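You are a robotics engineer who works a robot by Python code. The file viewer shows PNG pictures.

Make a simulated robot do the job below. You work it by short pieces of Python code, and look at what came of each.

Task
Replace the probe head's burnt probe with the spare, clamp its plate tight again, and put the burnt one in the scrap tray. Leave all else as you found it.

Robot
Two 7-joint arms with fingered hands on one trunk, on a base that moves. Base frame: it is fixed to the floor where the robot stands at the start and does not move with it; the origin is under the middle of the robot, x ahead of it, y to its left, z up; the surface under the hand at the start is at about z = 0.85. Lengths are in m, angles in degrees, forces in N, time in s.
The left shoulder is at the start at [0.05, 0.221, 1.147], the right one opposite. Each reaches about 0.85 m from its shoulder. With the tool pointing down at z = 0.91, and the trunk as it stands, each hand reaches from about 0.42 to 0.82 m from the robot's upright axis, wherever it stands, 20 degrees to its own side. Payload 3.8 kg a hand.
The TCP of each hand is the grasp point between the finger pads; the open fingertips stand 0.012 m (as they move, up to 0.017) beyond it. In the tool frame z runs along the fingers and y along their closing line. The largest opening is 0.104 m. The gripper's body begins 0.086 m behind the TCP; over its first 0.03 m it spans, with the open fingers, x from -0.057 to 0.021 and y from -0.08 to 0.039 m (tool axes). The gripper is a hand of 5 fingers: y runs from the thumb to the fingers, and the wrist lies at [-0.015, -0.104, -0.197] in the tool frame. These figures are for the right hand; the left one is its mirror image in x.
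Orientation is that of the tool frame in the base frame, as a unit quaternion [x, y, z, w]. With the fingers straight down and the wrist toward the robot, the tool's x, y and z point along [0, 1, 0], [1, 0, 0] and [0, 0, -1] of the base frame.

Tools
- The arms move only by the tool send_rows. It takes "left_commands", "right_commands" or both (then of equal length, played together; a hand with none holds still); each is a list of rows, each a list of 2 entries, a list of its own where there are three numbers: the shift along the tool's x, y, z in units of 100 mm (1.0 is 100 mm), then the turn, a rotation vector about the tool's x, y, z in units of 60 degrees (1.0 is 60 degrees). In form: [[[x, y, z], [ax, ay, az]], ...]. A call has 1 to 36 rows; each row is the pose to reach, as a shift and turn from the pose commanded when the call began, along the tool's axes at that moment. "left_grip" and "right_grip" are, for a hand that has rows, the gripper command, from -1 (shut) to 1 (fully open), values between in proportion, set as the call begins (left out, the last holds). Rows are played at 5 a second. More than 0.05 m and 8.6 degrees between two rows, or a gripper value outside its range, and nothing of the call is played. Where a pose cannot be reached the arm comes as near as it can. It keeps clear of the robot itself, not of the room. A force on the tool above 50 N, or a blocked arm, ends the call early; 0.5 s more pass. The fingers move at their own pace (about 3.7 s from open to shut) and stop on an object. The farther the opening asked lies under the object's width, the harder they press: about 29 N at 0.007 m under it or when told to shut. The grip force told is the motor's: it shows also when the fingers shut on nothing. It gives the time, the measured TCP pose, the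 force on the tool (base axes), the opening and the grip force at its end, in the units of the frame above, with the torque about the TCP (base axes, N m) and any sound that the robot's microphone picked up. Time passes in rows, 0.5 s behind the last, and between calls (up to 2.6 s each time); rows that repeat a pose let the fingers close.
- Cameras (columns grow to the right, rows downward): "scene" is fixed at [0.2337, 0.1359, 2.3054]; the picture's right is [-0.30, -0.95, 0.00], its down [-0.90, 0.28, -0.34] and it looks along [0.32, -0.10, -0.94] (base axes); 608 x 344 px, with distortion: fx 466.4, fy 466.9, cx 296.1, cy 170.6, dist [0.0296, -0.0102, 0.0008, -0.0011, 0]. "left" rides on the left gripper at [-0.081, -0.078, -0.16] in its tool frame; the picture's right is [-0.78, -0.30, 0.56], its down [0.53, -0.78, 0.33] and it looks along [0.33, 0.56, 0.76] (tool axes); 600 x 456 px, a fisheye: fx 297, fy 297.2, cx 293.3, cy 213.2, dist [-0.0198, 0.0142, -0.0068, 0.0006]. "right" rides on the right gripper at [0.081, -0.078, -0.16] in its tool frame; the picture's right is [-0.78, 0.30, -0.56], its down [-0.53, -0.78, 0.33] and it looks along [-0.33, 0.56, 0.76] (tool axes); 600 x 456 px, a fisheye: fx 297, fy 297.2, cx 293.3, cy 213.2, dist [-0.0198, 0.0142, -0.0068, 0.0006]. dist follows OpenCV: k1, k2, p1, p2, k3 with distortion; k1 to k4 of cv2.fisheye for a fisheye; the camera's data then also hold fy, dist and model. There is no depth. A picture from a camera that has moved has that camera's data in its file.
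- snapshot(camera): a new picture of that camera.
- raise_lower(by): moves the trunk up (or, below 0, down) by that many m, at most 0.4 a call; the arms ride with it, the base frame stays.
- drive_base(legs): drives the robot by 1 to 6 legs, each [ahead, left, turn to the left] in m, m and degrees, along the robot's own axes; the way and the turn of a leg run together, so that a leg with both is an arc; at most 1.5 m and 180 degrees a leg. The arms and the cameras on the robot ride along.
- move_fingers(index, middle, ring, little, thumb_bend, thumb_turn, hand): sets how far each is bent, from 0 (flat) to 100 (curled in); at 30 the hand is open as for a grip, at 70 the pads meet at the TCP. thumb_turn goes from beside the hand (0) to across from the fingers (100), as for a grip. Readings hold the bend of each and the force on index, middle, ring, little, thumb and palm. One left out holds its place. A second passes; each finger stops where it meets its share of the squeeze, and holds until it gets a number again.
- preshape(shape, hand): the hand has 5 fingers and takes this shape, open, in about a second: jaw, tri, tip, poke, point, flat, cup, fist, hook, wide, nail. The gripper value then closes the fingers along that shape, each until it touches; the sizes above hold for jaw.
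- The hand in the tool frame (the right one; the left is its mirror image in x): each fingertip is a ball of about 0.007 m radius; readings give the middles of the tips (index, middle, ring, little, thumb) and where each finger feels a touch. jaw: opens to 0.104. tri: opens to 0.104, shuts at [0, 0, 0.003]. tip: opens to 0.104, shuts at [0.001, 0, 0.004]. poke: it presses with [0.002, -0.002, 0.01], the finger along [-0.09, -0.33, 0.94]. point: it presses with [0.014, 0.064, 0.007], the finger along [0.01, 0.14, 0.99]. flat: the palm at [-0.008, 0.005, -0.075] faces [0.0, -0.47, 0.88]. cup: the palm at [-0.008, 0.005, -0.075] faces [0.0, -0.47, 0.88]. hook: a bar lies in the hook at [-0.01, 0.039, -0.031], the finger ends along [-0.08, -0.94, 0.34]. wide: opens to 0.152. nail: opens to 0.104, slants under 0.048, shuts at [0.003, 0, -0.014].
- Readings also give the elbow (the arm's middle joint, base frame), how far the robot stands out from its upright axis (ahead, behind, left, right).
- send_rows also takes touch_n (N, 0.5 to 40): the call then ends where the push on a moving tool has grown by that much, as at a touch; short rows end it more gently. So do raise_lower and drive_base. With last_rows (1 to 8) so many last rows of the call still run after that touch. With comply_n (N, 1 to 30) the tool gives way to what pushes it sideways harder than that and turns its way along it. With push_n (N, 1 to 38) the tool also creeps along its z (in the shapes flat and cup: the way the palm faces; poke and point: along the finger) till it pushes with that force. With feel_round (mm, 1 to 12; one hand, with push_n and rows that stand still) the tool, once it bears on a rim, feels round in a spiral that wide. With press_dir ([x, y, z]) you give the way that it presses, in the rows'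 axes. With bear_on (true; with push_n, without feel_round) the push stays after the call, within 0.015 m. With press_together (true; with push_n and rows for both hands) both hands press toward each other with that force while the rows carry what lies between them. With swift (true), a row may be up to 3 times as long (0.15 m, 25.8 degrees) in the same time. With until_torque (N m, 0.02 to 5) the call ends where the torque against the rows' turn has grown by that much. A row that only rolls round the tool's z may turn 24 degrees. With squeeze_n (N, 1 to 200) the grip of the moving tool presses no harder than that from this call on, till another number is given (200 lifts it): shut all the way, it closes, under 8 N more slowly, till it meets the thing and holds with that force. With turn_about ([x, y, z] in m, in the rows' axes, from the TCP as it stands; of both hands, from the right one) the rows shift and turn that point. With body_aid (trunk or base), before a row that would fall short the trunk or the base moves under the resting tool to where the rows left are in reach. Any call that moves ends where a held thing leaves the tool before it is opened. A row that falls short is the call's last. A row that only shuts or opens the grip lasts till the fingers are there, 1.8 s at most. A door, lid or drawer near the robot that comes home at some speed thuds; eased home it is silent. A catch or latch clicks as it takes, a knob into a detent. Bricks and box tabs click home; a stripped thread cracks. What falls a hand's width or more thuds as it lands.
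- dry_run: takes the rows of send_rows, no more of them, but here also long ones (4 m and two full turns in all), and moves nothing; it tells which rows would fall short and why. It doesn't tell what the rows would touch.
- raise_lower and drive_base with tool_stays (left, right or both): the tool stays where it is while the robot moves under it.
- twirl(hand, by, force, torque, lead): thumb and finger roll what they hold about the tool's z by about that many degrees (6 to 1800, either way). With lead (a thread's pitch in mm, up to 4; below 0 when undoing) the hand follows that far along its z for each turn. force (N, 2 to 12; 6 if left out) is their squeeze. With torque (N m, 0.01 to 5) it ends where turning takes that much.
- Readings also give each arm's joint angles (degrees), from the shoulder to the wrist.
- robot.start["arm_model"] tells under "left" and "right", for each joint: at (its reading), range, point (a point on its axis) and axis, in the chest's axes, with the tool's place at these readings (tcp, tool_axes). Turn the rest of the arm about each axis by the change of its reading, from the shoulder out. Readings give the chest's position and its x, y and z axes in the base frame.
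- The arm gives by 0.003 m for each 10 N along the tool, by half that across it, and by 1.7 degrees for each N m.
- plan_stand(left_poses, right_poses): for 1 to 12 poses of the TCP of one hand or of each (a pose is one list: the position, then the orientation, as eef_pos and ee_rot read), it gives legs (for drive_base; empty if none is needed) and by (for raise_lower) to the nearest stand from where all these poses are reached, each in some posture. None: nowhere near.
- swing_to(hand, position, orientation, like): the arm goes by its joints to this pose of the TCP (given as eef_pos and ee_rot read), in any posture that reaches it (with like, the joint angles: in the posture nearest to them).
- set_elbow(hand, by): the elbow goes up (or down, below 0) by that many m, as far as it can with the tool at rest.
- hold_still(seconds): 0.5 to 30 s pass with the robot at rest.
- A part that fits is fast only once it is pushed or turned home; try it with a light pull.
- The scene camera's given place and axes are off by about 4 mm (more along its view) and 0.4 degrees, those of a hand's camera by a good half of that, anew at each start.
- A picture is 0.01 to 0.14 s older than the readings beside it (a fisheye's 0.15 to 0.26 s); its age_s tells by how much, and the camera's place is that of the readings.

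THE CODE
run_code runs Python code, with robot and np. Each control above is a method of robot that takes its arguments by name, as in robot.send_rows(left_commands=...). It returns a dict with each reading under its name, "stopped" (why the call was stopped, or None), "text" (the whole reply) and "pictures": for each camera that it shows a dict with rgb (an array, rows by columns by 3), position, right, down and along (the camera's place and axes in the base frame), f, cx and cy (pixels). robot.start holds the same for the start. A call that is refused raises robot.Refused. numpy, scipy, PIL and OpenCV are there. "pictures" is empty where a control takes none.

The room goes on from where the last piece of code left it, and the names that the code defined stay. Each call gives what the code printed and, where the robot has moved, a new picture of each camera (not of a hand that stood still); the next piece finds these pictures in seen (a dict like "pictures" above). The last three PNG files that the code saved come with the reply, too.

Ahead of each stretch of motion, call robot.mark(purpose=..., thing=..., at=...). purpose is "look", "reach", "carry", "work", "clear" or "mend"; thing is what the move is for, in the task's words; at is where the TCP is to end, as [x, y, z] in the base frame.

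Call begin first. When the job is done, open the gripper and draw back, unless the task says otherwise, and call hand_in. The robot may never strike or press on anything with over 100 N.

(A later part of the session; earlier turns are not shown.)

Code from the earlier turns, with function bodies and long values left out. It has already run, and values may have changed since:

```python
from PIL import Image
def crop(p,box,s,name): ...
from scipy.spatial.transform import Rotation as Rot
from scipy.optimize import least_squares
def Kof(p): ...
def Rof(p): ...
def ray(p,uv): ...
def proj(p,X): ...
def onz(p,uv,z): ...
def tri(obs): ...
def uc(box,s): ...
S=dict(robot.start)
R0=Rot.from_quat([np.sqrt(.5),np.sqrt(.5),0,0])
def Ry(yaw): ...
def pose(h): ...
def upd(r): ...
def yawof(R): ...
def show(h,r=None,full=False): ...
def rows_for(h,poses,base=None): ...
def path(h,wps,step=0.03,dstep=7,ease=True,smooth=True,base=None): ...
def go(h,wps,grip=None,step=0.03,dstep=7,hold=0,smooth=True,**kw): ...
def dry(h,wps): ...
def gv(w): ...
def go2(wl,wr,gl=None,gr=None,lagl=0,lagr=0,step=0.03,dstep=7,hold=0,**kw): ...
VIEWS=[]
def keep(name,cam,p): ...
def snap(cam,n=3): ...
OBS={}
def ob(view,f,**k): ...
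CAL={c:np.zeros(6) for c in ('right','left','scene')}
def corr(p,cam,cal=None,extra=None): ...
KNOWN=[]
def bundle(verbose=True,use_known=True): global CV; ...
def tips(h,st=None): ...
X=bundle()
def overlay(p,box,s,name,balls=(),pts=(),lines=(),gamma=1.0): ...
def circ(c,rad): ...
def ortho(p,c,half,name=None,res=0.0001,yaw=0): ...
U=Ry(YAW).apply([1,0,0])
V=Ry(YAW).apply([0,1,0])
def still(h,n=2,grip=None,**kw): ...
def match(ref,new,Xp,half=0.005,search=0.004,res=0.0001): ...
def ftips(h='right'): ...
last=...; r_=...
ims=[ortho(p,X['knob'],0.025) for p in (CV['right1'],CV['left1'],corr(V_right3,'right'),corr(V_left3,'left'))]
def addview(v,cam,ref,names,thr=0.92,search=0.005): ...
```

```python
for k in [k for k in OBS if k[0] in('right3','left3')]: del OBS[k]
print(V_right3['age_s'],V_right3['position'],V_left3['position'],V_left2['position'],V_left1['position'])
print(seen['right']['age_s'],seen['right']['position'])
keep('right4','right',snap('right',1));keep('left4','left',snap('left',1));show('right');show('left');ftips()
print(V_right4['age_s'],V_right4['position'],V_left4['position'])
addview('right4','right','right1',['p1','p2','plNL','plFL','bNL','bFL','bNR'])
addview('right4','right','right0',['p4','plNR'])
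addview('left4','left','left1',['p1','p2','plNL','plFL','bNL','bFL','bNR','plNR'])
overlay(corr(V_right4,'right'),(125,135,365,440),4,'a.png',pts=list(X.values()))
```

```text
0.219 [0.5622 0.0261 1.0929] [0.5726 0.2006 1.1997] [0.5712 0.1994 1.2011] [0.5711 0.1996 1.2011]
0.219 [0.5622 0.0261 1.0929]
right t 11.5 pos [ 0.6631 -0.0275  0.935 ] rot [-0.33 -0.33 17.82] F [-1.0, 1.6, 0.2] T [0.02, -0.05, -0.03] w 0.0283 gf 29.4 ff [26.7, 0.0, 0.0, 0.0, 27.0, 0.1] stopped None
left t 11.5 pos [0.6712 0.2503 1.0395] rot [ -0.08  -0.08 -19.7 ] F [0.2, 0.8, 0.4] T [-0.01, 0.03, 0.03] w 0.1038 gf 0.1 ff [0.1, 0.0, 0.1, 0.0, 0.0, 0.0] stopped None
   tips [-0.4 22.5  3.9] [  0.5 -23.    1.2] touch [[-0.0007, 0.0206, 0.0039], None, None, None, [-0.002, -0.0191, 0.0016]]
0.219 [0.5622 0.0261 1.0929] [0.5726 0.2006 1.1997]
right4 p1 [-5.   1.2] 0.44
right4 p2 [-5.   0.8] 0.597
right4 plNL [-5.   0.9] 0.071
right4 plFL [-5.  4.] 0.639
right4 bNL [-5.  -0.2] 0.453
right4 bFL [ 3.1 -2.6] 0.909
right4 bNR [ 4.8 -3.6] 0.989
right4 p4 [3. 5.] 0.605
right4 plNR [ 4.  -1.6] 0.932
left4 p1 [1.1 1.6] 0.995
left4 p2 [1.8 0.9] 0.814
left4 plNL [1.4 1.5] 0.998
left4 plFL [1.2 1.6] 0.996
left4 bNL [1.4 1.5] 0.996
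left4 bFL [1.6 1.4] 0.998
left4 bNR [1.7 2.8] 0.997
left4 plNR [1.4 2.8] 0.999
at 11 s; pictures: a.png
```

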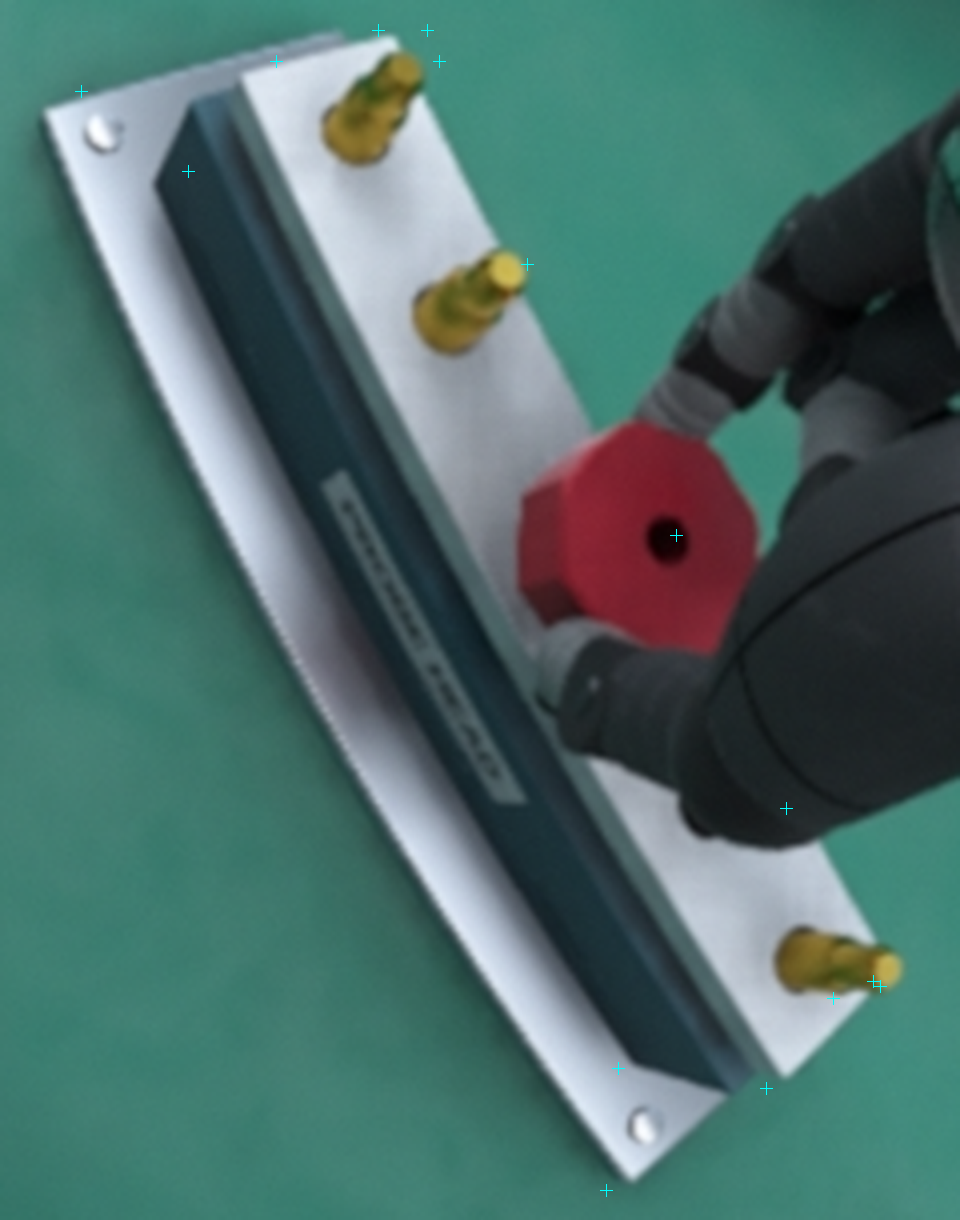

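```python
for k in [k for k in OBS if k[0] in('right4','left4')]: del OBS[k]
r_=upd(robot.twirl(hand='right',by=-360,lead=-1.5,force=6));print(r_['text'])
```

```text
clock: 78.9
left_eef_pos: [0.6711, 0.2504, 1.0396]
left_ee_rot: [0.818, 0.576, 0.0, 0.001]
left_contact_force: [-0.7, -0.3, 0.2]
left_mean force: [0.07, 0.04, 0.08]
left_ft_torque: [0.01, 0.02, 0.04]
left_width: 0.1038
left_grip_force: 0.1
left_shape: jaw
left_bend: [30.0, 30.0, 30.0, 30.0, 30.0, 97.0]
left_finger forces: [0.0, 0.0, 0.0, 0.0, 0.0, 0.0]
left_fingertips: [[-0.0059, 0.0572, 0.0033], [0.0116, 0.0597, 0.0041], [0.0274, 0.0605, 0.0001], [0.0433, 0.0567, -0.0196], [-0.0001, -0.0595, 0.0018]]
left_joint angles: [71.3, 20.9, -14.1, 70.4, 36.6, -93.3, -9.7]
left_elbow: [0.3068, 0.3168, 1.0484]
right_eef_pos: [0.6636, -0.0303, 0.9383]
right_ee_rot: [0.776, 0.631, -0.001, 0.008]
right_contact_force: [0.5, -0.5, 0.2]
right_mean force: [-0.45, 0.19, -0.12]
right_ft_torque: [0.02, 0.0, 0.03]
right_width: 0.0444
right_grip_force: 0.1
right_shape: tip
right_bend: [52.0, 93.0, 96.0, 97.0, 53.0, 100.0]
right_finger forces: [0.0, 0.1, 0.1, 0.0, 0.0, 0.1]
right_fingertips: [[0.0006, 0.0291, 0.0042], [-0.009, -0.0035, -0.0477], [-0.0249, -0.0064, -0.057], [-0.0369, -0.0091, -0.0626], [0.0002, -0.0297, 0.0027]]
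right_joint angles: [97.3, 15.0, -90.8, 68.9, -125.9, 74.9, -109.4]
right_elbow: [0.3399, -0.2687, 1.1412]
trunk travel left (down, up): [-0.225, 0.231]
robot x, y, heading: [0.0028, 0.0029, -0.2]
stands out: [0.75, 0.321, 0.383, 0.335]
chest position: [0.01, 0.0001, 1.152]
chest axes: [[0.99, 0.0, -0.1411], [0.0, 1.0, 0.0], [0.1411, 0.0, 0.99]]
fingers rolled: -360.0
strokes: 8
at 79 s; pictures: scene, right
```

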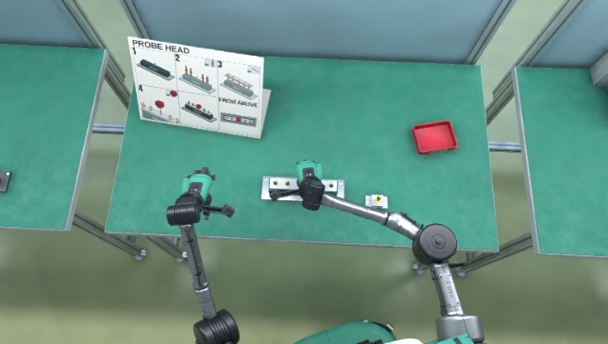

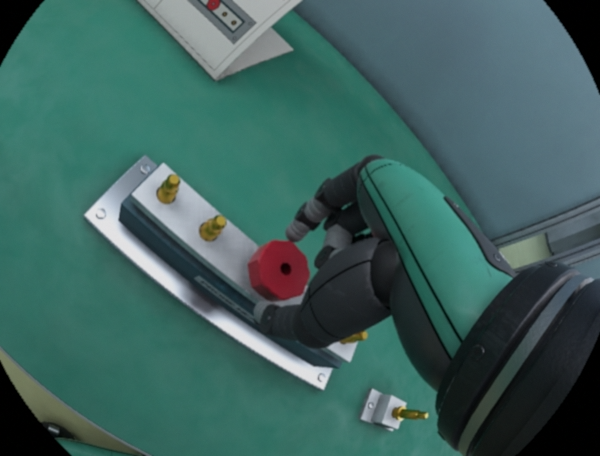

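```python
FIX=['bNL','bFL','bNR','bFR','hbNL','hbFL','htNL','htFL','htNR','hbNR','htFR']
def pnp(p,cam,refs,names,thr=0.95,verbose=True,search=0.005,manual={}):
    q=corr(p,cam)
    for it in range(2):
        o=dict(manual)
        for n in names:
            uv=proj(q,X[n])[0]
            if not(5<uv[0]<595 and 5<uv[1]<450): continue
            c=[match(CV[r],q,X[n],search=search if it==0 else 0.0015) for r in refs if (r,n) in OBS]
            if not c: continue
            d,mx=max(c,key=lambda t:t[1])
            if mx>thr: o[n]=proj(q,X[n]+d)[0]
        def res(e): return np.concatenate([((proj(corr(p,cam,extra=e),[X[n] for n in o])-np.array(list(o.values())))/0.25).ravel(),e/np.array([.001]*3+[.003]*3)])
        sol=least_squares(res,np.zeros(6),x_scale=0.001,loss='cauchy',f_scale=3);q=corr(p,cam,extra=sol.x)
    if verbose: print('pnp',cam,(sol.x*1000).round(1),dict(zip(o,np.linalg.norm(sol.fun[:-6].reshape(-1,2)*.25,axis=1).round(2).tolist())))
    return q
def tcp_from_cam(q,p,h,st=None):
    # TCP pose implied by the fitted camera pose
    Rc,tc=MOUNT[h]
    R=Rof(q)@Rot.from_rotvec(CAL[h][3:]).as_matrix().T; pos=q['position']-R@CAL[h][:3]
    Rt=R@Rc.T; return pos-Rt@tc,Rot.from_matrix(Rt)
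MOUNT={}
for h in('left','right'):
    Rs=[];ts=[]
    for n,c,p,st in VIEWS:
        if c==h and n[-1]!='4':
            Rt=Rot.from_quat(st[h+'_ee_rot']);ts.append(Rt.inv().apply(p['position']-np.array(st[h+'_eef_pos'])));Rs.append(Rt.inv()*Rot.from_matrix(Rof(p)))
            print(n,ts[-1],Rs[-1].as_rotvec(degrees=True))
    MOUNT[h]=(Rot.concatenate(Rs).mean().as_matrix(),np.mean(ts,0))
keep('right5','right',snap('right',1));keep('left5','left',snap('left',1))
qr=pnp(V_right5,'right',['right1'],FIX+['plNL','plFL']);ql=pnp(V_left5,'left',['left1'],FIX+['plNL','plFL','plNR','p1'])
def knob3d(qr,ql):
    o=[]
    for q,r in((qr,'right1'),(ql,'left1')):
        d,mx=match(CV[r],q,X['knob'],half=0.006,search=0.014,res=0.0001);o.append((q,proj(q,X['knob']+d)[0]))
    Y,e=tri(o);print('knob',Y,(Y-X['knob'])*1000,e);return Y
Y=knob3d(qr,ql)
ims=[ortho(p,c,0.025) for p,c in ((CV['right1'],X['knob']),(CV['left1'],X['knob']),(qr,Y),(ql,Y))]
Image.fromarray(np.vstack([np.hstack(ims[:2]),np.hstack(ims[2:])])).save('c.png')
t,R=tcp_from_cam(qr,V_right5,'right');print(t,yawof(R));show('right')
overlay(ql,(450,30,590,160),7,'b.png',gamma=.7)
```

```text
left0 [-0.0816 -0.0757 -0.1601] [ -38.6995  -38.4117 -143.6307]
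left1 [-0.0817 -0.0767 -0.1615] [ -38.5599  -38.3074 -143.6393]
left2 [-0.0817 -0.0767 -0.1614] [ -38.5451  -38.291  -143.6371]
left3 [-0.0802 -0.0758 -0.1602] [ -38.6662  -38.371  -143.5371]
right0 [ 0.0803 -0.0782 -0.1608] [-38.6231  38.5135 143.5904]
right1 [ 0.0798 -0.0785 -0.1604] [-38.7557  38.5728 143.7547]
right2 [ 0.079  -0.0789 -0.1588] [-38.5548  38.7074 143.5704]
right3 [ 0.0809 -0.0789 -0.1588] [-38.3161  38.5377 143.6625]
pnp right [ 0.5  0.7 -0.4 -0.2 -0.8  2. ] {'bNL': 0.19, 'bFL': 0.21, 'bNR': 0.32, 'hbNL': 0.27, 'hbFL': 0.1, 'htNL': 0.22, 'htFL': 0.14, 'htNR': 0.21, 'htFR': 0.09}
pnp left [ 0.4 -0.3 -0.8  0.4  3.5 -0.9] {'bNL': 0.1, 'bFL': 0.15, 'bNR': 0.01, 'plNL': 0.11, 'plFL': 0.16, 'plNR': 0.05, 'p1': 0.06}
knob [ 0.6632 -0.0285  0.9403] [0.1226 0.3742 1.3043] [0.0171 0.0171]
[ 0.6644 -0.0306  0.9373] [ -0.7798  -0.5899 -11.7181]
right t 78.9 pos [ 0.6636 -0.0303  0.9383] rot [ -0.73  -0.57 -11.77] F [0.5, -0.5, 0.2] T [0.02, 0.0, 0.03] w 0.0444 gf 0.1 ff [0.0, 0.1, 0.1, 0.0, 0.0, 0.1] stopped None
at 79 s; pictures: c.png, b.png
```

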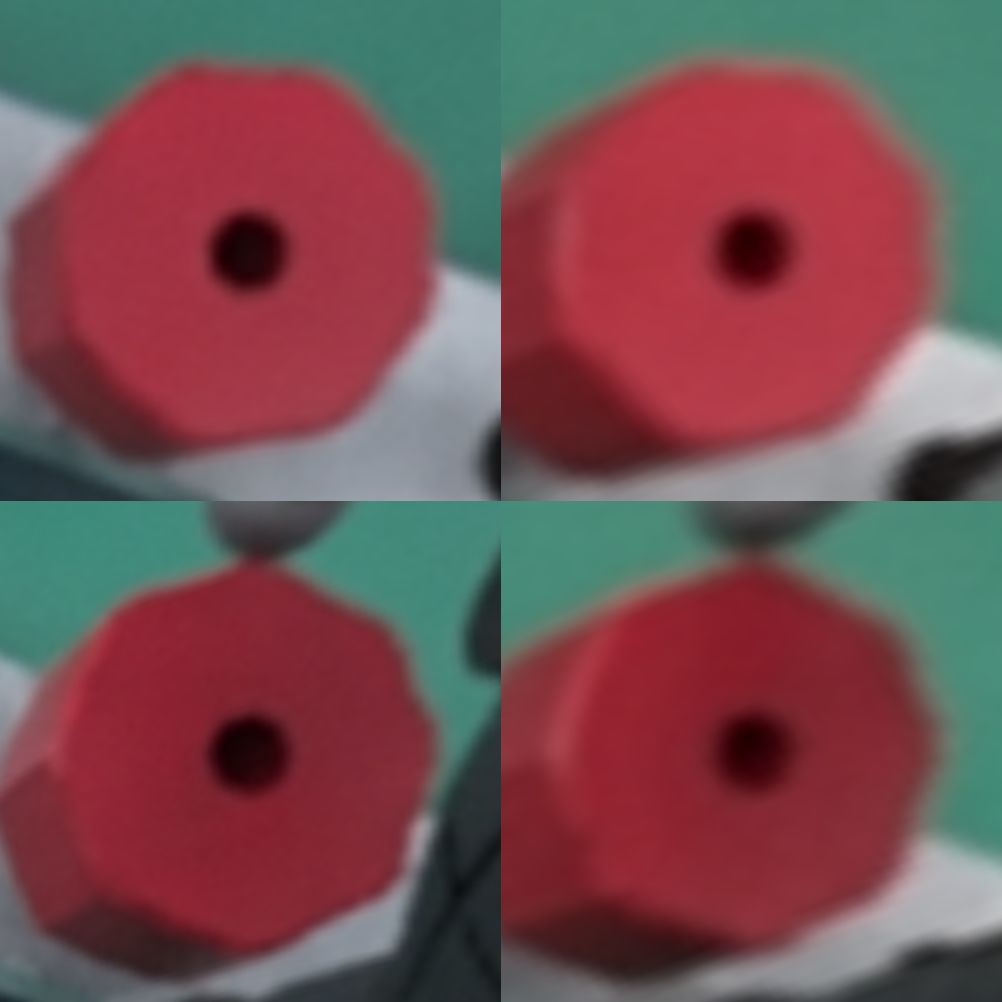

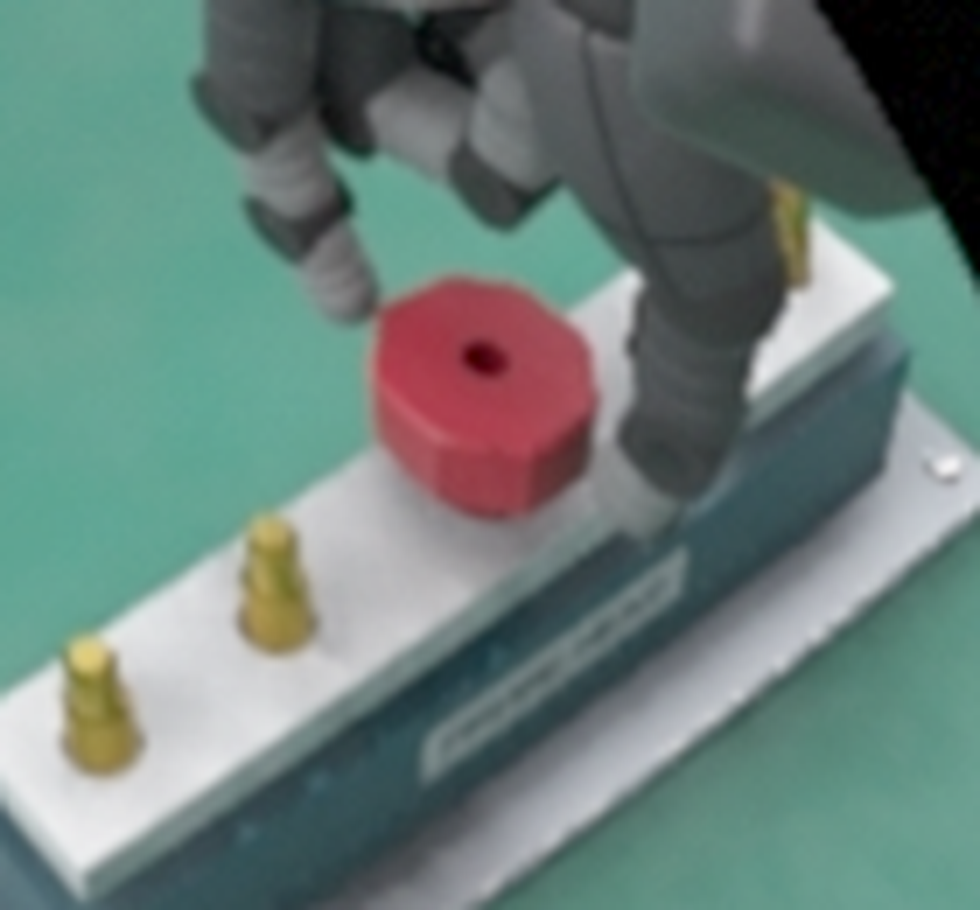

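```python
def nudge(h,d,R=None,grip=None,n=1,hold=0,**kw):
    p,R_=pose(h);R=R_ if R is None else R;rv=(R_.inv()*R).as_rotvec()
    ps=[(p+np.array(d)*(i+1)/n,R_*Rot.from_rotvec(rv*(i+1)/n)) for i in range(n)];ps+=[ps[-1]]*hold
    a={h+'_commands':rows_for(h,ps)}
    if grip is not None:a[h+'_grip']=float(grip)
    r=upd(robot.send_rows(**a,**kw));show(h);return r
def tail(r,n=4): print('\n'.join(l for l in r['text'].split('\n') if not l.startswith(('left_','right_','chest','stands','robot x','trunk','clock'))))
nudge('right',[-0.0008,0.0016,-0.0025],Ry(-11.8))
r_=upd(robot.twirl(hand='right',by=-720,lead=-1.0,force=6));show('right');ftips();tail(r_)
pr=snap('right',1);pl=snap('left',1)
qr=pnp(pr,'right',['right1'],FIX);ql=pnp(pl,'left',['left1'],FIX+['plNL','plFL','plNR','p1'])
Y=knob3d(qr,ql);t,R=tcp_from_cam(qr,pr,'right');print(t,yawof(R))
overlay(ql,(450,30,590,160),7,'b.png',gamma=.7)
```

```text
right t 79.6 pos [ 0.6652 -0.0293  0.9354] rot [ -0.24  -0.08 -11.77] F [-0.1, -0.2, 0.0] T [0.03, 0.0, 0.0] w 0.0448 gf 0.0 ff [0.1, 0.1, 0.0, 0.1, 0.0, 0.1] stopped None
right t 148.8 pos [ 0.6647 -0.0312  0.9379] rot [-1.3  -0.81  8.92] F [0.3, -0.2, -0.3] T [-0.04, -0.02, 0.02] w 0.0467 gf 0.2 ff [0.0, 0.1, 0.1, 0.1, 0.1, 0.0] stopped None
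   tips [ 0.1 30.7  4.2] [ -0.8 -31.5   2.7] touch [[-0.0007, 0.0206, 0.0039], None, None, None, [-0.002, -0.0191, 0.0016]]
fingers rolled: -360.0
strokes: 8
pnp right [-0.1  0.7  1.4  1.6 -1.3  1.9] {'bNL': 0.33, 'bFL': 0.44, 'bNR': 0.12, 'hbFL': 0.3}
pnp left [ 0.4 -0.3 -0.8  0.6  3.5 -0.8] {'bNL': 0.1, 'bFL': 0.14, 'bNR': 0.01, 'plNL': 0.09, 'plFL': 0.11, 'plNR': 0.06, 'p1': 0.02}
knob [ 0.6636 -0.0296  0.9406] [ 0.5896 -0.6996  1.6354] [0.0322 0.0322]
[ 0.665  -0.0304  0.9371] [-1.099  -0.8292  8.9992]
at 149 s; pictures: scene, right, b.png
```

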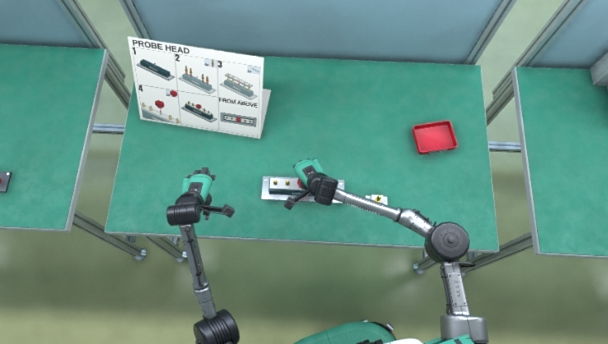

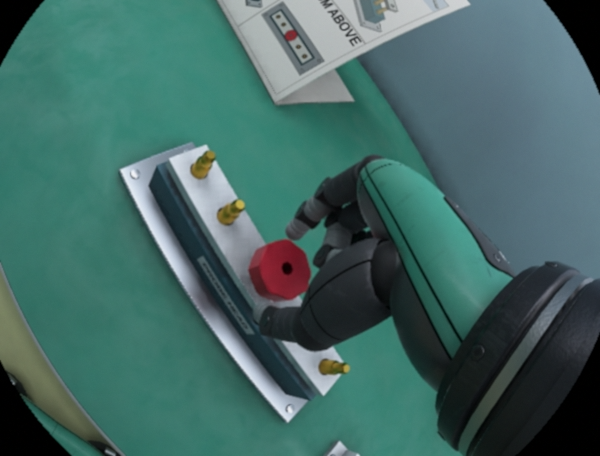

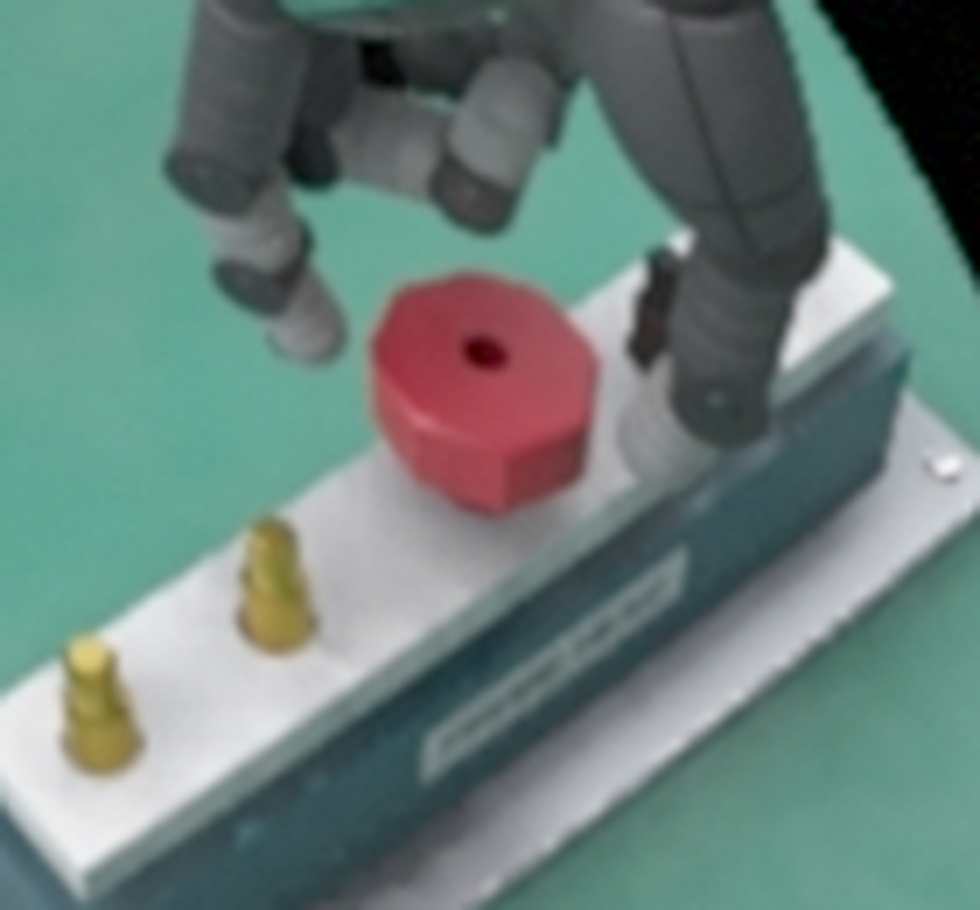

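```python
keep('right6','right',pr);keep('left6','left',pl)
addview('right5','right','right1',['p1','p2','plNL','plFL','bNL','bFL','bNR','hbNL','hbFL','htNL','htFL','htNR','htFR','sp'])
addview('right6','right','right1',['p1','p2','plNL','plFL','bNL','bNR','hbFL'])
addview('right6','right','right0',['p4','plNR'])
import inspect
def bundle(verbose=True):
    VD={}
    for n,c,p,st in VIEWS:
        if c!='scene':
            Rt=Rot.from_quat(st[c+'_ee_rot']);p=dict(p)
            p['position']=0.5*(p['position']+np.array(st[c+'_eef_pos'])+Rt.apply(MOUNT[c][1]))
            p['right'],p['down'],p['along']=Rot.concatenate([Rot.from_matrix(Rof(p)),Rt*Rot.from_matrix(MOUNT[c][0])]).mean().as_matrix().T
        VD[n]=(c,p)
    names=sorted({n for _,n in OBS}); names=[n for n in names if sum(1 for _,m in OBS if m==n)>1]
    vs=sorted({v for v,_ in OBS})
    X0=np.array([tri([(corr(VD[v][1],VD[v][0]),uv) for (v,m),uv in OBS.items() if m==n])[0] for n in names])
    cams=['right','left','scene'];nv=len(vs)
    def unpack(x): return {c:x[6*i:6*i+6] for i,c in enumerate(cams)},x[18:18+6*nv].reshape(-1,6),dict(zip(names,x[18+6*nv:].reshape(-1,3)))
    def res(x,rep=False):
        cal,E,X=unpack(x);o=[]
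        for j,v in enumerate(vs):
            c,p=VD[v];q=corr(p,c,cal,E[j]);ns=[n for (w,n) in OBS if w==v and n in X]
            e=proj(q,[X[n] for n in ns])-np.array([OBS[(v,n)] for n in ns]);o.append(e.ravel()/0.3)
            if rep: print(v,'rms',np.sqrt((e**2).mean()).round(2),'max',ns[np.argmax(np.abs(e).max(1))],np.abs(e).max().round(2),(E[j]*1000).round(1))
            o.append(E[j]/np.array([.0006]*3+[.0013]*3))
            for w,uv,Xk,sg in KNOWN:
                if w==v:
                    e=proj(q,Xk)[0]-uv;o.append(e/sg)
                    if rep: print('  known',e)
        for c in cams: o.append(cal[c]/(np.array([.003,.003,.005,.005,.005,.005]) if c=='scene' else np.array([.002,.002,.003,.003,.003,.003])))
        for g in (['p1','p2','p3','p4'],['plNL','plFL','plNR','plFR'],['bNL','bFL','bNR','bFR'],['hbNL','hbFL','hbNR','hbFR'],['htNL','htFL','htNR','htFR']):
            z=np.array([X[n][2] for n in g if n in X]);o.append((z-z.mean())/0.0003)
        return np.concatenate(o)
    x0=np.concatenate([CAL[c] for c in cams]+[np.zeros(6*nv),X0.ravel()])
    sol=least_squares(res,x0,x_scale=0.001,loss='soft_l1',f_scale=2)
    cal,E,X=unpack(sol.x);CAL.update(cal)
    sd=np.sqrt(np.diag(np.linalg.inv(sol.jac.T@sol.jac)))
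    if verbose:
        res(sol.x,True)
        for i,c in enumerate(cams): print(c,cal[c]*1000,sd[6*i:6*i+6]*1000)
        for i,n in enumerate(names): print(n,X[n],(sd[18+6*nv+3*i:][:3]*1000).round(1))
    global CV
    CV={v:corr(VD[v][1],VD[v][0],cal,E[j]) for j,v in enumerate(vs)}
    return X
X=bundle()
def knobz(q,ref):
    d,mx=match(CV[ref],q,X['knob'],half=0.006,search=0.016);uv=proj(q,X['knob']+d)[0]
    sol=least_squares(lambda z:proj(q,X['knob']+[0,0,z[0]])[0]-uv,[0.],x_scale=.001);print(ref,'knob rise mm',(sol.x[0]*1000).round(2),'res',sol.fun.round(2),round(mx,2));return sol.x[0]
for v in '56':
    knobz(CV['right'+v],'right1');knobz(pnp(globals()['V_left'+v],'left',['left1'],FIX+['plNL','plFL','plNR'],verbose=False),'left1')
print(tcp_from_cam(CV['right6'],None,'right')[0])
```

```text
right5 p1 [-0.5  0.4] 0.824
right5 p2 [-0.1  0.9] 0.826
right5 plNL [0.2 0.2] 0.855
right5 plFL [0.1 0.5] 0.922
right5 bNL [ 0.5 -0. ] 0.998
right5 bFL [0.2 0.4] 0.992
right5 bNR [1.1 0.4] 0.996
right5 hbNL [ 0.7 -0.5] 0.995
right5 hbFL [ 0.9 -0.1] 0.997
right5 htNL [ 0.7 -0. ] 0.998
right5 htFL [0.9 0.1] 0.998
right5 htNR [ 1.2 -0.4] 0.994
right5 htFR [ 1.1 -0.2] 0.994
right5 sp [1.2 0.2] 0.979
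right6 p1 [ 0.1 -0.5] 0.587
right6 p2 [-0.4 -0.4] 0.657
right6 plNL [0.2 0.7] 0.673
right6 plFL [0.7 0.7] 0.885
right6 bNL [0.1 0.2] 0.992
right6 bNR [-0.4 -1.1] 0.991
right6 hbFL [-0.6 -2.5] 0.995
right6 p4 [0.5 4.8] 0.592
right6 plNR [ 0.1 -1. ] 0.931
left0 rms 0.2 max blkNLbot 0.56 [-0.1  0.  -0.  -0.5  0.3 -0. ]
left1 rms 0.25 max blkNRbot 0.6 [ 0.   0.1  0.1  0.5 -0.1 -0.6]
left2 rms 0.06 max bNR 0.1 [0.  0.1 0.1 0.1 0.  0.1]
right0 rms 0.17 max blkNRbot 0.42 [-0.1 -0.3  0.2  0.  -0.1 -0.2]
right1 rms 0.2 max hbNL 0.42 [ 0.5 -0.3 -0.7 -1.   1.   0.1]
right2 rms 0.13 max knob 0.33 [-0.1  0.5  0.4  0.3 -1.2 -0.1]
right5 rms 0.07 max htNL 0.15 [ 0.4  0.  -0.1 -0.2  0.3  0.3]
right6 rms 0.1 max hbFL 0.19 [-0.4  0.   0.3  0.5 -0.5  0.2]
scene0 rms 0.22 max sp 0.66 [ 0.  -0.  -0.1  0.2  0.3  0.2]
right [ 2.6191 -0.7671  4.4979 -1.9278 -2.7382  1.3703] [1.5066 1.1913 1.8204 1.953  1.9482 1.6581]
left [-0.4366  1.4953  2.3603  0.1042  1.2185 -2.7686] [1.3615 1.3975 1.9793 2.1042 1.9864 1.9853]
scene [ 1.0475 -0.5178 -4.6328  3.3773  4.0023  3.6235] [2.8346 2.7916 3.821  2.3165 2.3028 2.7068]
bFL [0.7479 0.0823 0.8589] [1.2 1.2 2.2]
bFR [ 0.6533 -0.1685  0.8589] [1.3 1.2 2.2]
bNL [0.6747 0.1095 0.8587] [1.2 1.2 2.2]
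bNR [ 0.5806 -0.1419  0.8588] [1.3 1.2 2.2]
blkNLbot [0.6824 0.0798 0.8591] [1.3 1.2 2.3]
blkNRbot [ 0.6059 -0.1248  0.8602] [1.3 1.2 2.3]
hbFL [ 0.5829 -0.2176  0.8577] [1.3 1.2 2.2]
hbFR [ 0.5581 -0.2838  0.8576] [1.4 1.3 2.3]
hbNL [ 0.5451 -0.2038  0.8574] [1.3 1.2 2.2]
hbNR [ 0.5206 -0.2702  0.8575] [1.4 1.3 2.3]
htFL [ 0.5749 -0.2327  0.8759] [1.3 1.2 2.2]
htFR [ 0.5625 -0.2672  0.8759] [1.3 1.3 2.2]
htNL [ 0.5412 -0.2208  0.8758] [1.3 1.2 2.2]
htNR [ 0.5286 -0.2544  0.8759] [1.4 1.3 2.2]
knob [ 0.6638 -0.0297  0.9394] [1.2 1.1 2.1]
p1 [0.6946 0.0529 0.9342] [1.2 1.1 2.2]
p2 [0.6809 0.0171 0.934 ] [1.2 1.1 2.1]
p3 [ 0.6459 -0.0768  0.9339] [1.2 1.1 2.2]
p4 [ 0.6326 -0.1123  0.9339] [1.2 1.2 2.2]
plFL [0.7165 0.0638 0.9108] [1.2 1.1 2.2]
plFR [ 0.6425 -0.1347  0.9109] [1.3 1.2 2.2]
plNL [0.6849 0.0751 0.9107] [1.2 1.1 2.2]
plNR [ 0.6109 -0.1227  0.9106] [1.2 1.2 2.2]
sp [ 0.5518 -0.2436  0.9197] [1.3 1.2 2.2]
right1 knob rise mm 1.24 res [0.14 0.4 ] 0.99
left1 knob rise mm 1.14 res [0.19 0.  ] 0.99
right1 knob rise mm 2.85 res [0.04 0.12] 0.98
left1 knob rise mm 2.62 res [0.26 0.  ] 0.98
[ 0.6647 -0.0303  0.9378]
at 149 s; pictures: none, as the robot has not moved
```

```python
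CMD={'right':(np.array([0.6647,-0.0306,0.9378]),Rot.from_rotvec([-1.2,-0.82,8.95],degrees=True)*R0),'left':(np.array([0.6711,0.2503,1.0396]),Ry(-19.7))}
def send(h,ps,grip=None,quiet=False,**kw):
    a={h+'_commands':rows_for(h,ps,CMD[h])}
    if grip is not None:a[h+'_grip']=float(grip)
    r=upd(robot.send_rows(**a,**kw))
    CMD[h]=(np.array(ps[-1][0],float),ps[-1][1])
    if r['stopped'] or 'push_n' in kw or 'comply_n' in kw: CMD[h]=pose(h);print('  CMD reset to reading')
    if not quiet: show(h);print('   reading-cmd mm',((pose(h)[0]-CMD[h][0])*1000).round(1),'meanF',r.get(h+'_mean force'))
    return r
def mv(h,wps,grip=None,step=0.03,dstep=7,hold=0,smooth=True,**kw):
    ps=path(h,wps,step,dstep,smooth=smooth,base=CMD[h]);return send(h,ps+[ps[-1]]*hold,grip,**kw)
def roll(p,a,b,d=18):
    n=int(np.ceil(abs(b-a)/d));return [(p,Ry(x)) for x in np.linspace(a,b,n+1)[1:]]
K=X['knob'].copy();A0,A1=-50,35
zt=K[2]-0.005+0.0027
c=np.array([K[0],K[1],zt])
print(robot.dry_run(right_commands=rows_for('right',[(c,Ry(9))]+roll(c,9,A0)+roll(c,A0,A1),CMD['right']))['text'])
```

```text
every row is in reach
right fingertips at the last pose, as now bent (base frame): [[0.688, -0.012, 0.933], [0.664, -0.038, 0.986], [0.672, -0.053, 0.994], [0.679, -0.064, 1.001], [0.638, -0.047, 0.935]]
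at 149 s; pictures: scene
```

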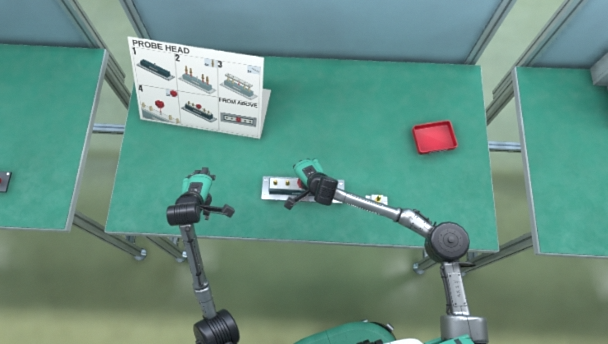

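```python
robot.mark(purpose='work',thing='knob that clamps the plate',at=list(map(float,c)))
send('right',roll(c,9,A0,8),grip=gv(0.048))
send('right',[CMD['right']],grip=-1,squeeze_n=10)
turned=38+720
def zup(d): return np.array([0,0,d])
send('right',roll(c,A0,A1,15)+[(c+zup(0.002),Ry(A1))]*3);turned+=85;c=c+zup(0.00125*85/360)
ftips()
pr=snap('right',1);pl=snap('left',1)
qr=pnp(pr,'right',['right1','right6'],FIX+['plNR','plFL']);ql=pnp(pl,'left',['left1'],FIX+['plNL','plFL','plNR','p1'])
knobz(ql,'left1');t,R=tcp_from_cam(qr,pr,'right');print(t,yawof(R),CMD['right'][0])
```

```text
right t 151.0 pos [ 0.662  -0.0299  0.9371] rot [  0.17   0.17 -50.01] F [-0.6, -1.3, 0.5] T [-0.01, -0.05, -0.02] w 0.047 gf 0.0 ff [0.0, 0.0, 0.1, 0.1, 0.0, 0.0] stopped None
   reading-cmd mm [-1.8 -0.2  0. ] meanF None
right t 153.4 pos [ 0.6631 -0.0304  0.9367] rot [  0.08   0.25 -50.01] F [-0.5, -1.6, 0.0] T [0.01, 0.01, -0.06] w 0.0351 gf 10.1 ff [10.2, 0.0, 0.0, 0.0, 8.9, 0.0] stopped None
   reading-cmd mm [-0.7 -0.7 -0.4] meanF [0.42, -0.68, 0.02]
right t 155.3 pos [ 0.6645 -0.0321  0.9377] rot [-0.08 -0.08 35.08] F [-1.2, -3.7, -2.6] T [-0.05, 0.01, -0.03] w 0.0343 gf 10.2 ff [7.8, 0.0, 0.1, 0.0, 10.5, 0.1] stopped None
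   reading-cmd mm [ 0.7 -2.4 -1.4] meanF [-0.55, -4.74, -2.42]
   tips [ 0.5 24.1  4.3] [  0.  -23.5   2.5] touch [[0.0015, 0.0204, 0.0046], None, None, None, [0.0002, -0.0186, 0.003]]
pnp right [ 0.5 -0.   0.1 -0.9  2.1  2.7] {'bNL': 0.09, 'bNR': 0.06}
pnp left [ 0.   0.8  0.2 -2.   0.8 -0.5] {'bNL': 0.11, 'bFL': 0.07, 'bNR': 0.08, 'plNL': 0.08, 'plFL': 0.12, 'plNR': 0.08, 'p1': 0.16}
left1 knob rise mm 3.13 res [0.18 0.  ] 0.97
[ 0.6646 -0.031   0.9375] [-0.2155 -0.082  34.9221] [ 0.6638 -0.0297  0.9391]
at 155 s; pictures: scene, right
```

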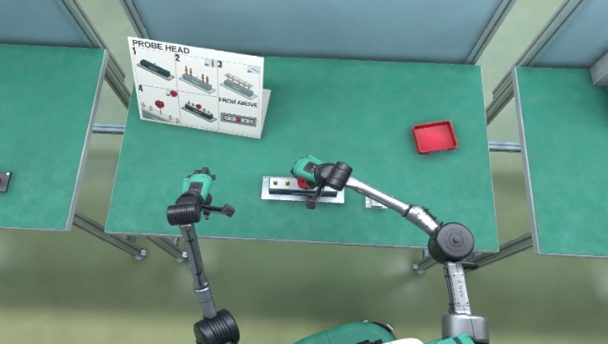

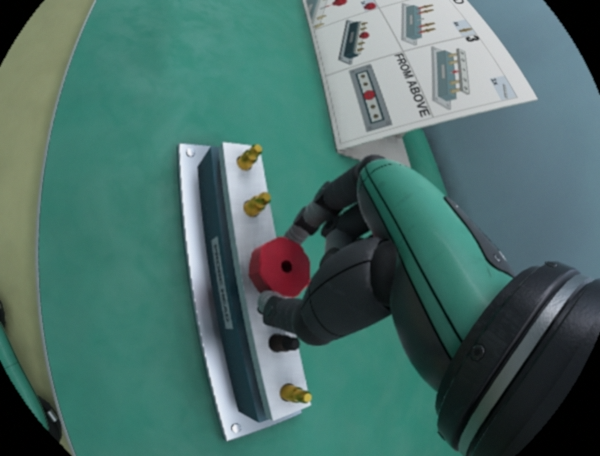

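```python
c=c+[0.0007,-0.001,0]
def unstroke():
    global c,turned
    send('right',[CMD['right']],grip=gv(0.048),quiet=True)
    send('right',[(c,Ry(A1-8))]+roll(c,A1-8,A0,20),quiet=True)
    r0=send('right',[CMD['right']],grip=-1,squeeze_n=10,quiet=True)
    r=send('right',roll(c,A0,A1,17)+[(c+zup(0.0023),Ry(A1))]*3,quiet=True);turned+=85;c=c+zup(0.00125*85/360)
    F=r['right_mean force'];print(S['clock'],turned,'F0',r0.get('right_mean force'),'F',F,'w',S['right_width'],S['right_eef_pos'],r['stopped'],'exp rise',round(turned/360*1.25,2));tail(r)
    ql=pnp(snap('left',1),'left',['left1'],FIX+['plNL','plFL','plNR'],verbose=False);z=knobz(ql,'left1')
    return F,z,r['stopped']
zl=0.00313
for i in range(5):
    F,z,st=unstroke()
    if F[2]>-1.4 or z-zl>0.0009 or st: break
    zl=z
```

```text
162.6 928 F0 [0.37, -0.71, 0.02] F [2.26, -1.66, -3.76] w 0.0348 [0.6651, -0.0312, 0.9385] None exp rise 3.22
right joints allow a turn about the tool's z of: [100.0, 0.0]
left1 knob rise mm 3.38 res [0.4  0.01] 0.96
169.6 1013 F0 [0.31, -0.33, -0.06] F [1.34, -1.0, -1.03] w 0.0337 [0.6649, -0.0319, 0.9386] None exp rise 3.52
right joints allow a turn about the tool's z of: [100.0, 0.0]
left1 knob rise mm 3.66 res [0.19 0.  ] 0.97
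at 170 s; pictures: scene
```

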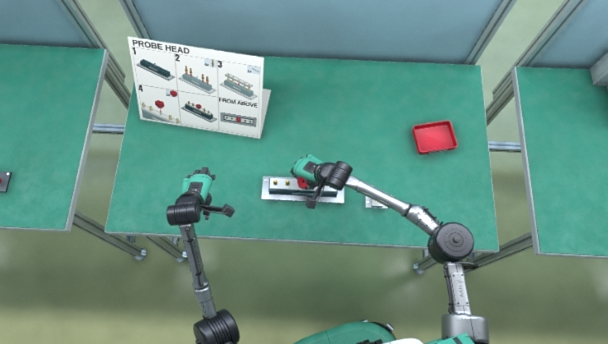

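```python
r_=send('right',[(CMD['right'][0]+zup(0.0015),Ry(A1))]*3);ftips()
ql=pnp(snap('left',1),'left',['left1'],FIX+['plNL','plFL','plNR'],verbose=False);z=knobz(ql,'left1')
overlay(ql,(450,30,590,160),7,'b.png',gamma=.7)
```

```text
right t 170.3 pos [ 0.6651 -0.0305  0.9392] rot [ 0.16  0.16 35.23] F [0.2, -0.2, -5.1] T [0.02, -0.04, -0.04] w 0.0337 gf 9.9 ff [8.4, 0.0, 0.0, 0.0, 8.2, 0.0] stopped None
   reading-cmd mm [ 0.6  0.2 -2.3] meanF [0.53, -0.33, -4.63]
   tips [ 0.2 24.3  4.3] [ -0.5 -25.1   2.7] touch [[-0.0013, 0.0195, 0.0036], None, None, None, [0.0005, -0.0197, 0.0037]]
left1 knob rise mm 3.75 res [0.16 0.  ] 0.97
at 170 s; pictures: scene, b.png
```

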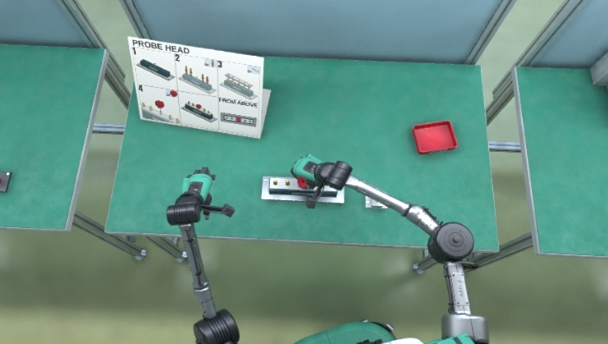

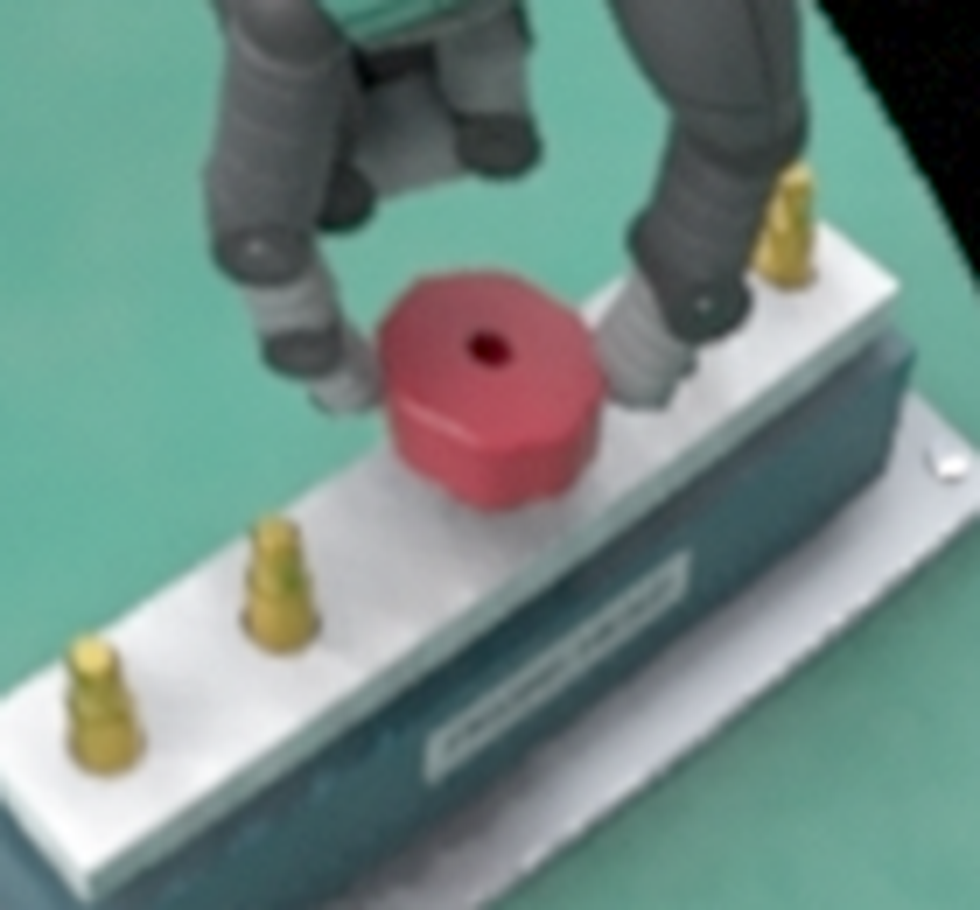

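```python
def unstroke():
    global c,turned
    send('right',[CMD['right']],grip=gv(0.048),quiet=True)
    send('right',[(c,Ry(A1-8))]+roll(c,A1-8,A0,20),quiet=True)
    r0=send('right',[CMD['right']],grip=-1,squeeze_n=10,quiet=True)
    r=send('right',roll(c,A0,A1,17)+[(c+zup(0.003),Ry(A1))]*3,quiet=True);turned+=85;c=c+zup(0.00125*85/360)
    F=r['right_mean force'];print(S['clock'],turned,'F0',r0.get('right_mean force'),'F',F,'w',S['right_width'],S['right_eef_pos'],r['stopped'],'exp rise',round(turned/360*1.25,2),[v for k,v in r.items() if 'sound' in k or 'heard' in k])
    ql=pnp(snap('left',1),'left',['left1'],FIX+['plNL','plFL','plNR'],verbose=False);z=knobz(ql,'left1')
    return F,z,r['stopped']
zl=0.0037
for i in range(10):
    F,z,st=unstroke()
    if F[2]>-1.2 or z-zl>0.001 or st: break
    zl=z
```

```text
178.2 1098 F0 [0.49, -0.79, -0.1] F [0.82, -2.45, -4.08] w 0.0332 [0.6646, -0.0306, 0.9392] None exp rise 3.81 []
left1 knob rise mm 3.84 res [0.13 0.  ] 0.97
185.4 1183 F0 [0.2, -0.92, -0.16] F [0.73, -2.6, -3.93] w 0.0322 [0.6642, -0.0306, 0.9393] None exp rise 4.11 []
left1 knob rise mm 4.3 res [0.16 0.  ] 0.97
193.1 1268 F0 [0.45, -0.63, -0.11] F [1.4, -1.28, -3.34] w 0.0333 [0.6645, -0.0312, 0.9394] None exp rise 4.4 []
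left1 knob rise mm 4.49 res [0.29 0.  ] 0.98
200.2 1353 F0 [0.37, -0.49, -0.14] F [0.1, -1.4, -3.83] w 0.0343 [0.6633, -0.0297, 0.9385] None exp rise 4.7 []
left1 knob rise mm 4.69 res [0.11 0.  ] 0.97
207.6 1438 F0 [0.67, -0.43, 0.14] F [0.99, -2.04, -3.13] w 0.035 [0.663, -0.0306, 0.9406] None exp rise 4.99 []
left1 knob rise mm 5.01 res [0.1 0. ] 0.98
215.6 1523 F0 [0.36, -0.17, 0.02] F [1.1, -3.41, -3.07] w 0.0339 [0.6634, -0.0307, 0.9391] None exp rise 5.29 []
left1 knob rise mm 5.29 res [0.19 0.  ] 0.98
222.3 1608 F0 [0.11, -0.42, 0.16] F [1.89, -2.09, -4.24] w 0.033 [0.6644, -0.0311, 0.9411] None exp rise 5.58 []
left1 knob rise mm 5.66 res [0.26 0.  ] 0.98
229.8 1693 F0 [0.5, -0.69, -0.01] F [2.1, -1.19, -3.47] w 0.033 [0.665, -0.0316, 0.9408] None exp rise 5.88 []
left1 knob rise mm 5.82 res [0.2 0. ] 0.98
237.1 1778 F0 [0.18, -0.21, 0.09] F [1.88, -1.34, -3.45] w 0.0358 [0.6641, -0.0302, 0.9422] None exp rise 6.17 []
left1 knob rise mm 6.09 res [0.11 0.  ] 0.98
244.2 1863 F0 [0.11, -0.41, 0.27] F [0.74, -0.38, -0.48] w 0.0337 [0.6643, -0.0309, 0.9436] None exp rise 6.47 []
left1 knob rise mm 7.36 res [-0.95 -0.  ] 0.97
at 244 s; pictures: scene, right
```

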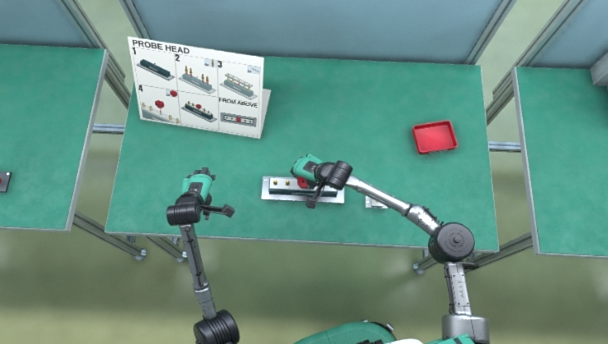

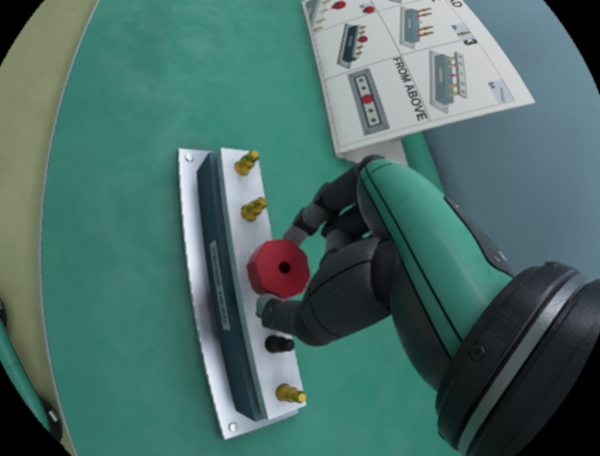

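```python
c_off=c.copy();print(c_off)
PARK=K*[1,1,0]-0.085*V-0.075*U;print(PARK)
robot.mark(purpose='carry',thing='knob that clamps the plate',at=[float(PARK[0]),float(PARK[1]),0.877])
p0=CMD['right'][0]
r_=send('right',[(p0+zup(d),Ry(A1)) for d in (0.003,0.007,0.013,0.022,0.032,0.032)],touch_n=6)
keep('right7','right',snap('right',1));keep('left7','left',snap('left',1))
ql=pnp(V_left7,'left',['left1'],FIX+['plNL','plFL','plNR']);qr=pnp(V_right7,'right',['right1','right6'],FIX+['plNR','plFL'])
overlay(ql,(450,10,590,150),7,'b.png',gamma=.7,pts=[K*[1,1,0]+zup(z) for z in (0.9107,0.92)])
overlay(qr,(200,200,340,340),7,'a.png',gamma=.7,pts=[K*[1,1,0]+zup(z) for z in (0.9107,0.92)])
```

```text
[ 0.6645 -0.0307  0.9409]
[ 0.558  -0.0702  0.    ]
right t 246.1 pos [ 0.6622 -0.0294  0.976 ] rot [ 0.08  0.08 35.23] F [0.5, 0.3, 0.0] T [0.01, -0.01, 0.0] w 0.0362 gf 4.8 ff [4.2, 0.0, 0.0, 0.0, 4.5, 0.1] stopped None
   reading-cmd mm [-2.3  1.3  0.4] meanF None
pnp left [ 0.2  0.4  0.4 -1.8  0.   0.9] {'bNL': 0.14, 'bFL': 0.16, 'bNR': 0.01, 'plNL': 0.02, 'plFL': 0.02, 'plNR': 0.01}
pnp right [-0.5 -0.3  2.6  1.1  1.1  2.8] {'bNL': 0.11, 'bNR': 0.13}
at 246 s; pictures: scene, right, b.png, a.png
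```

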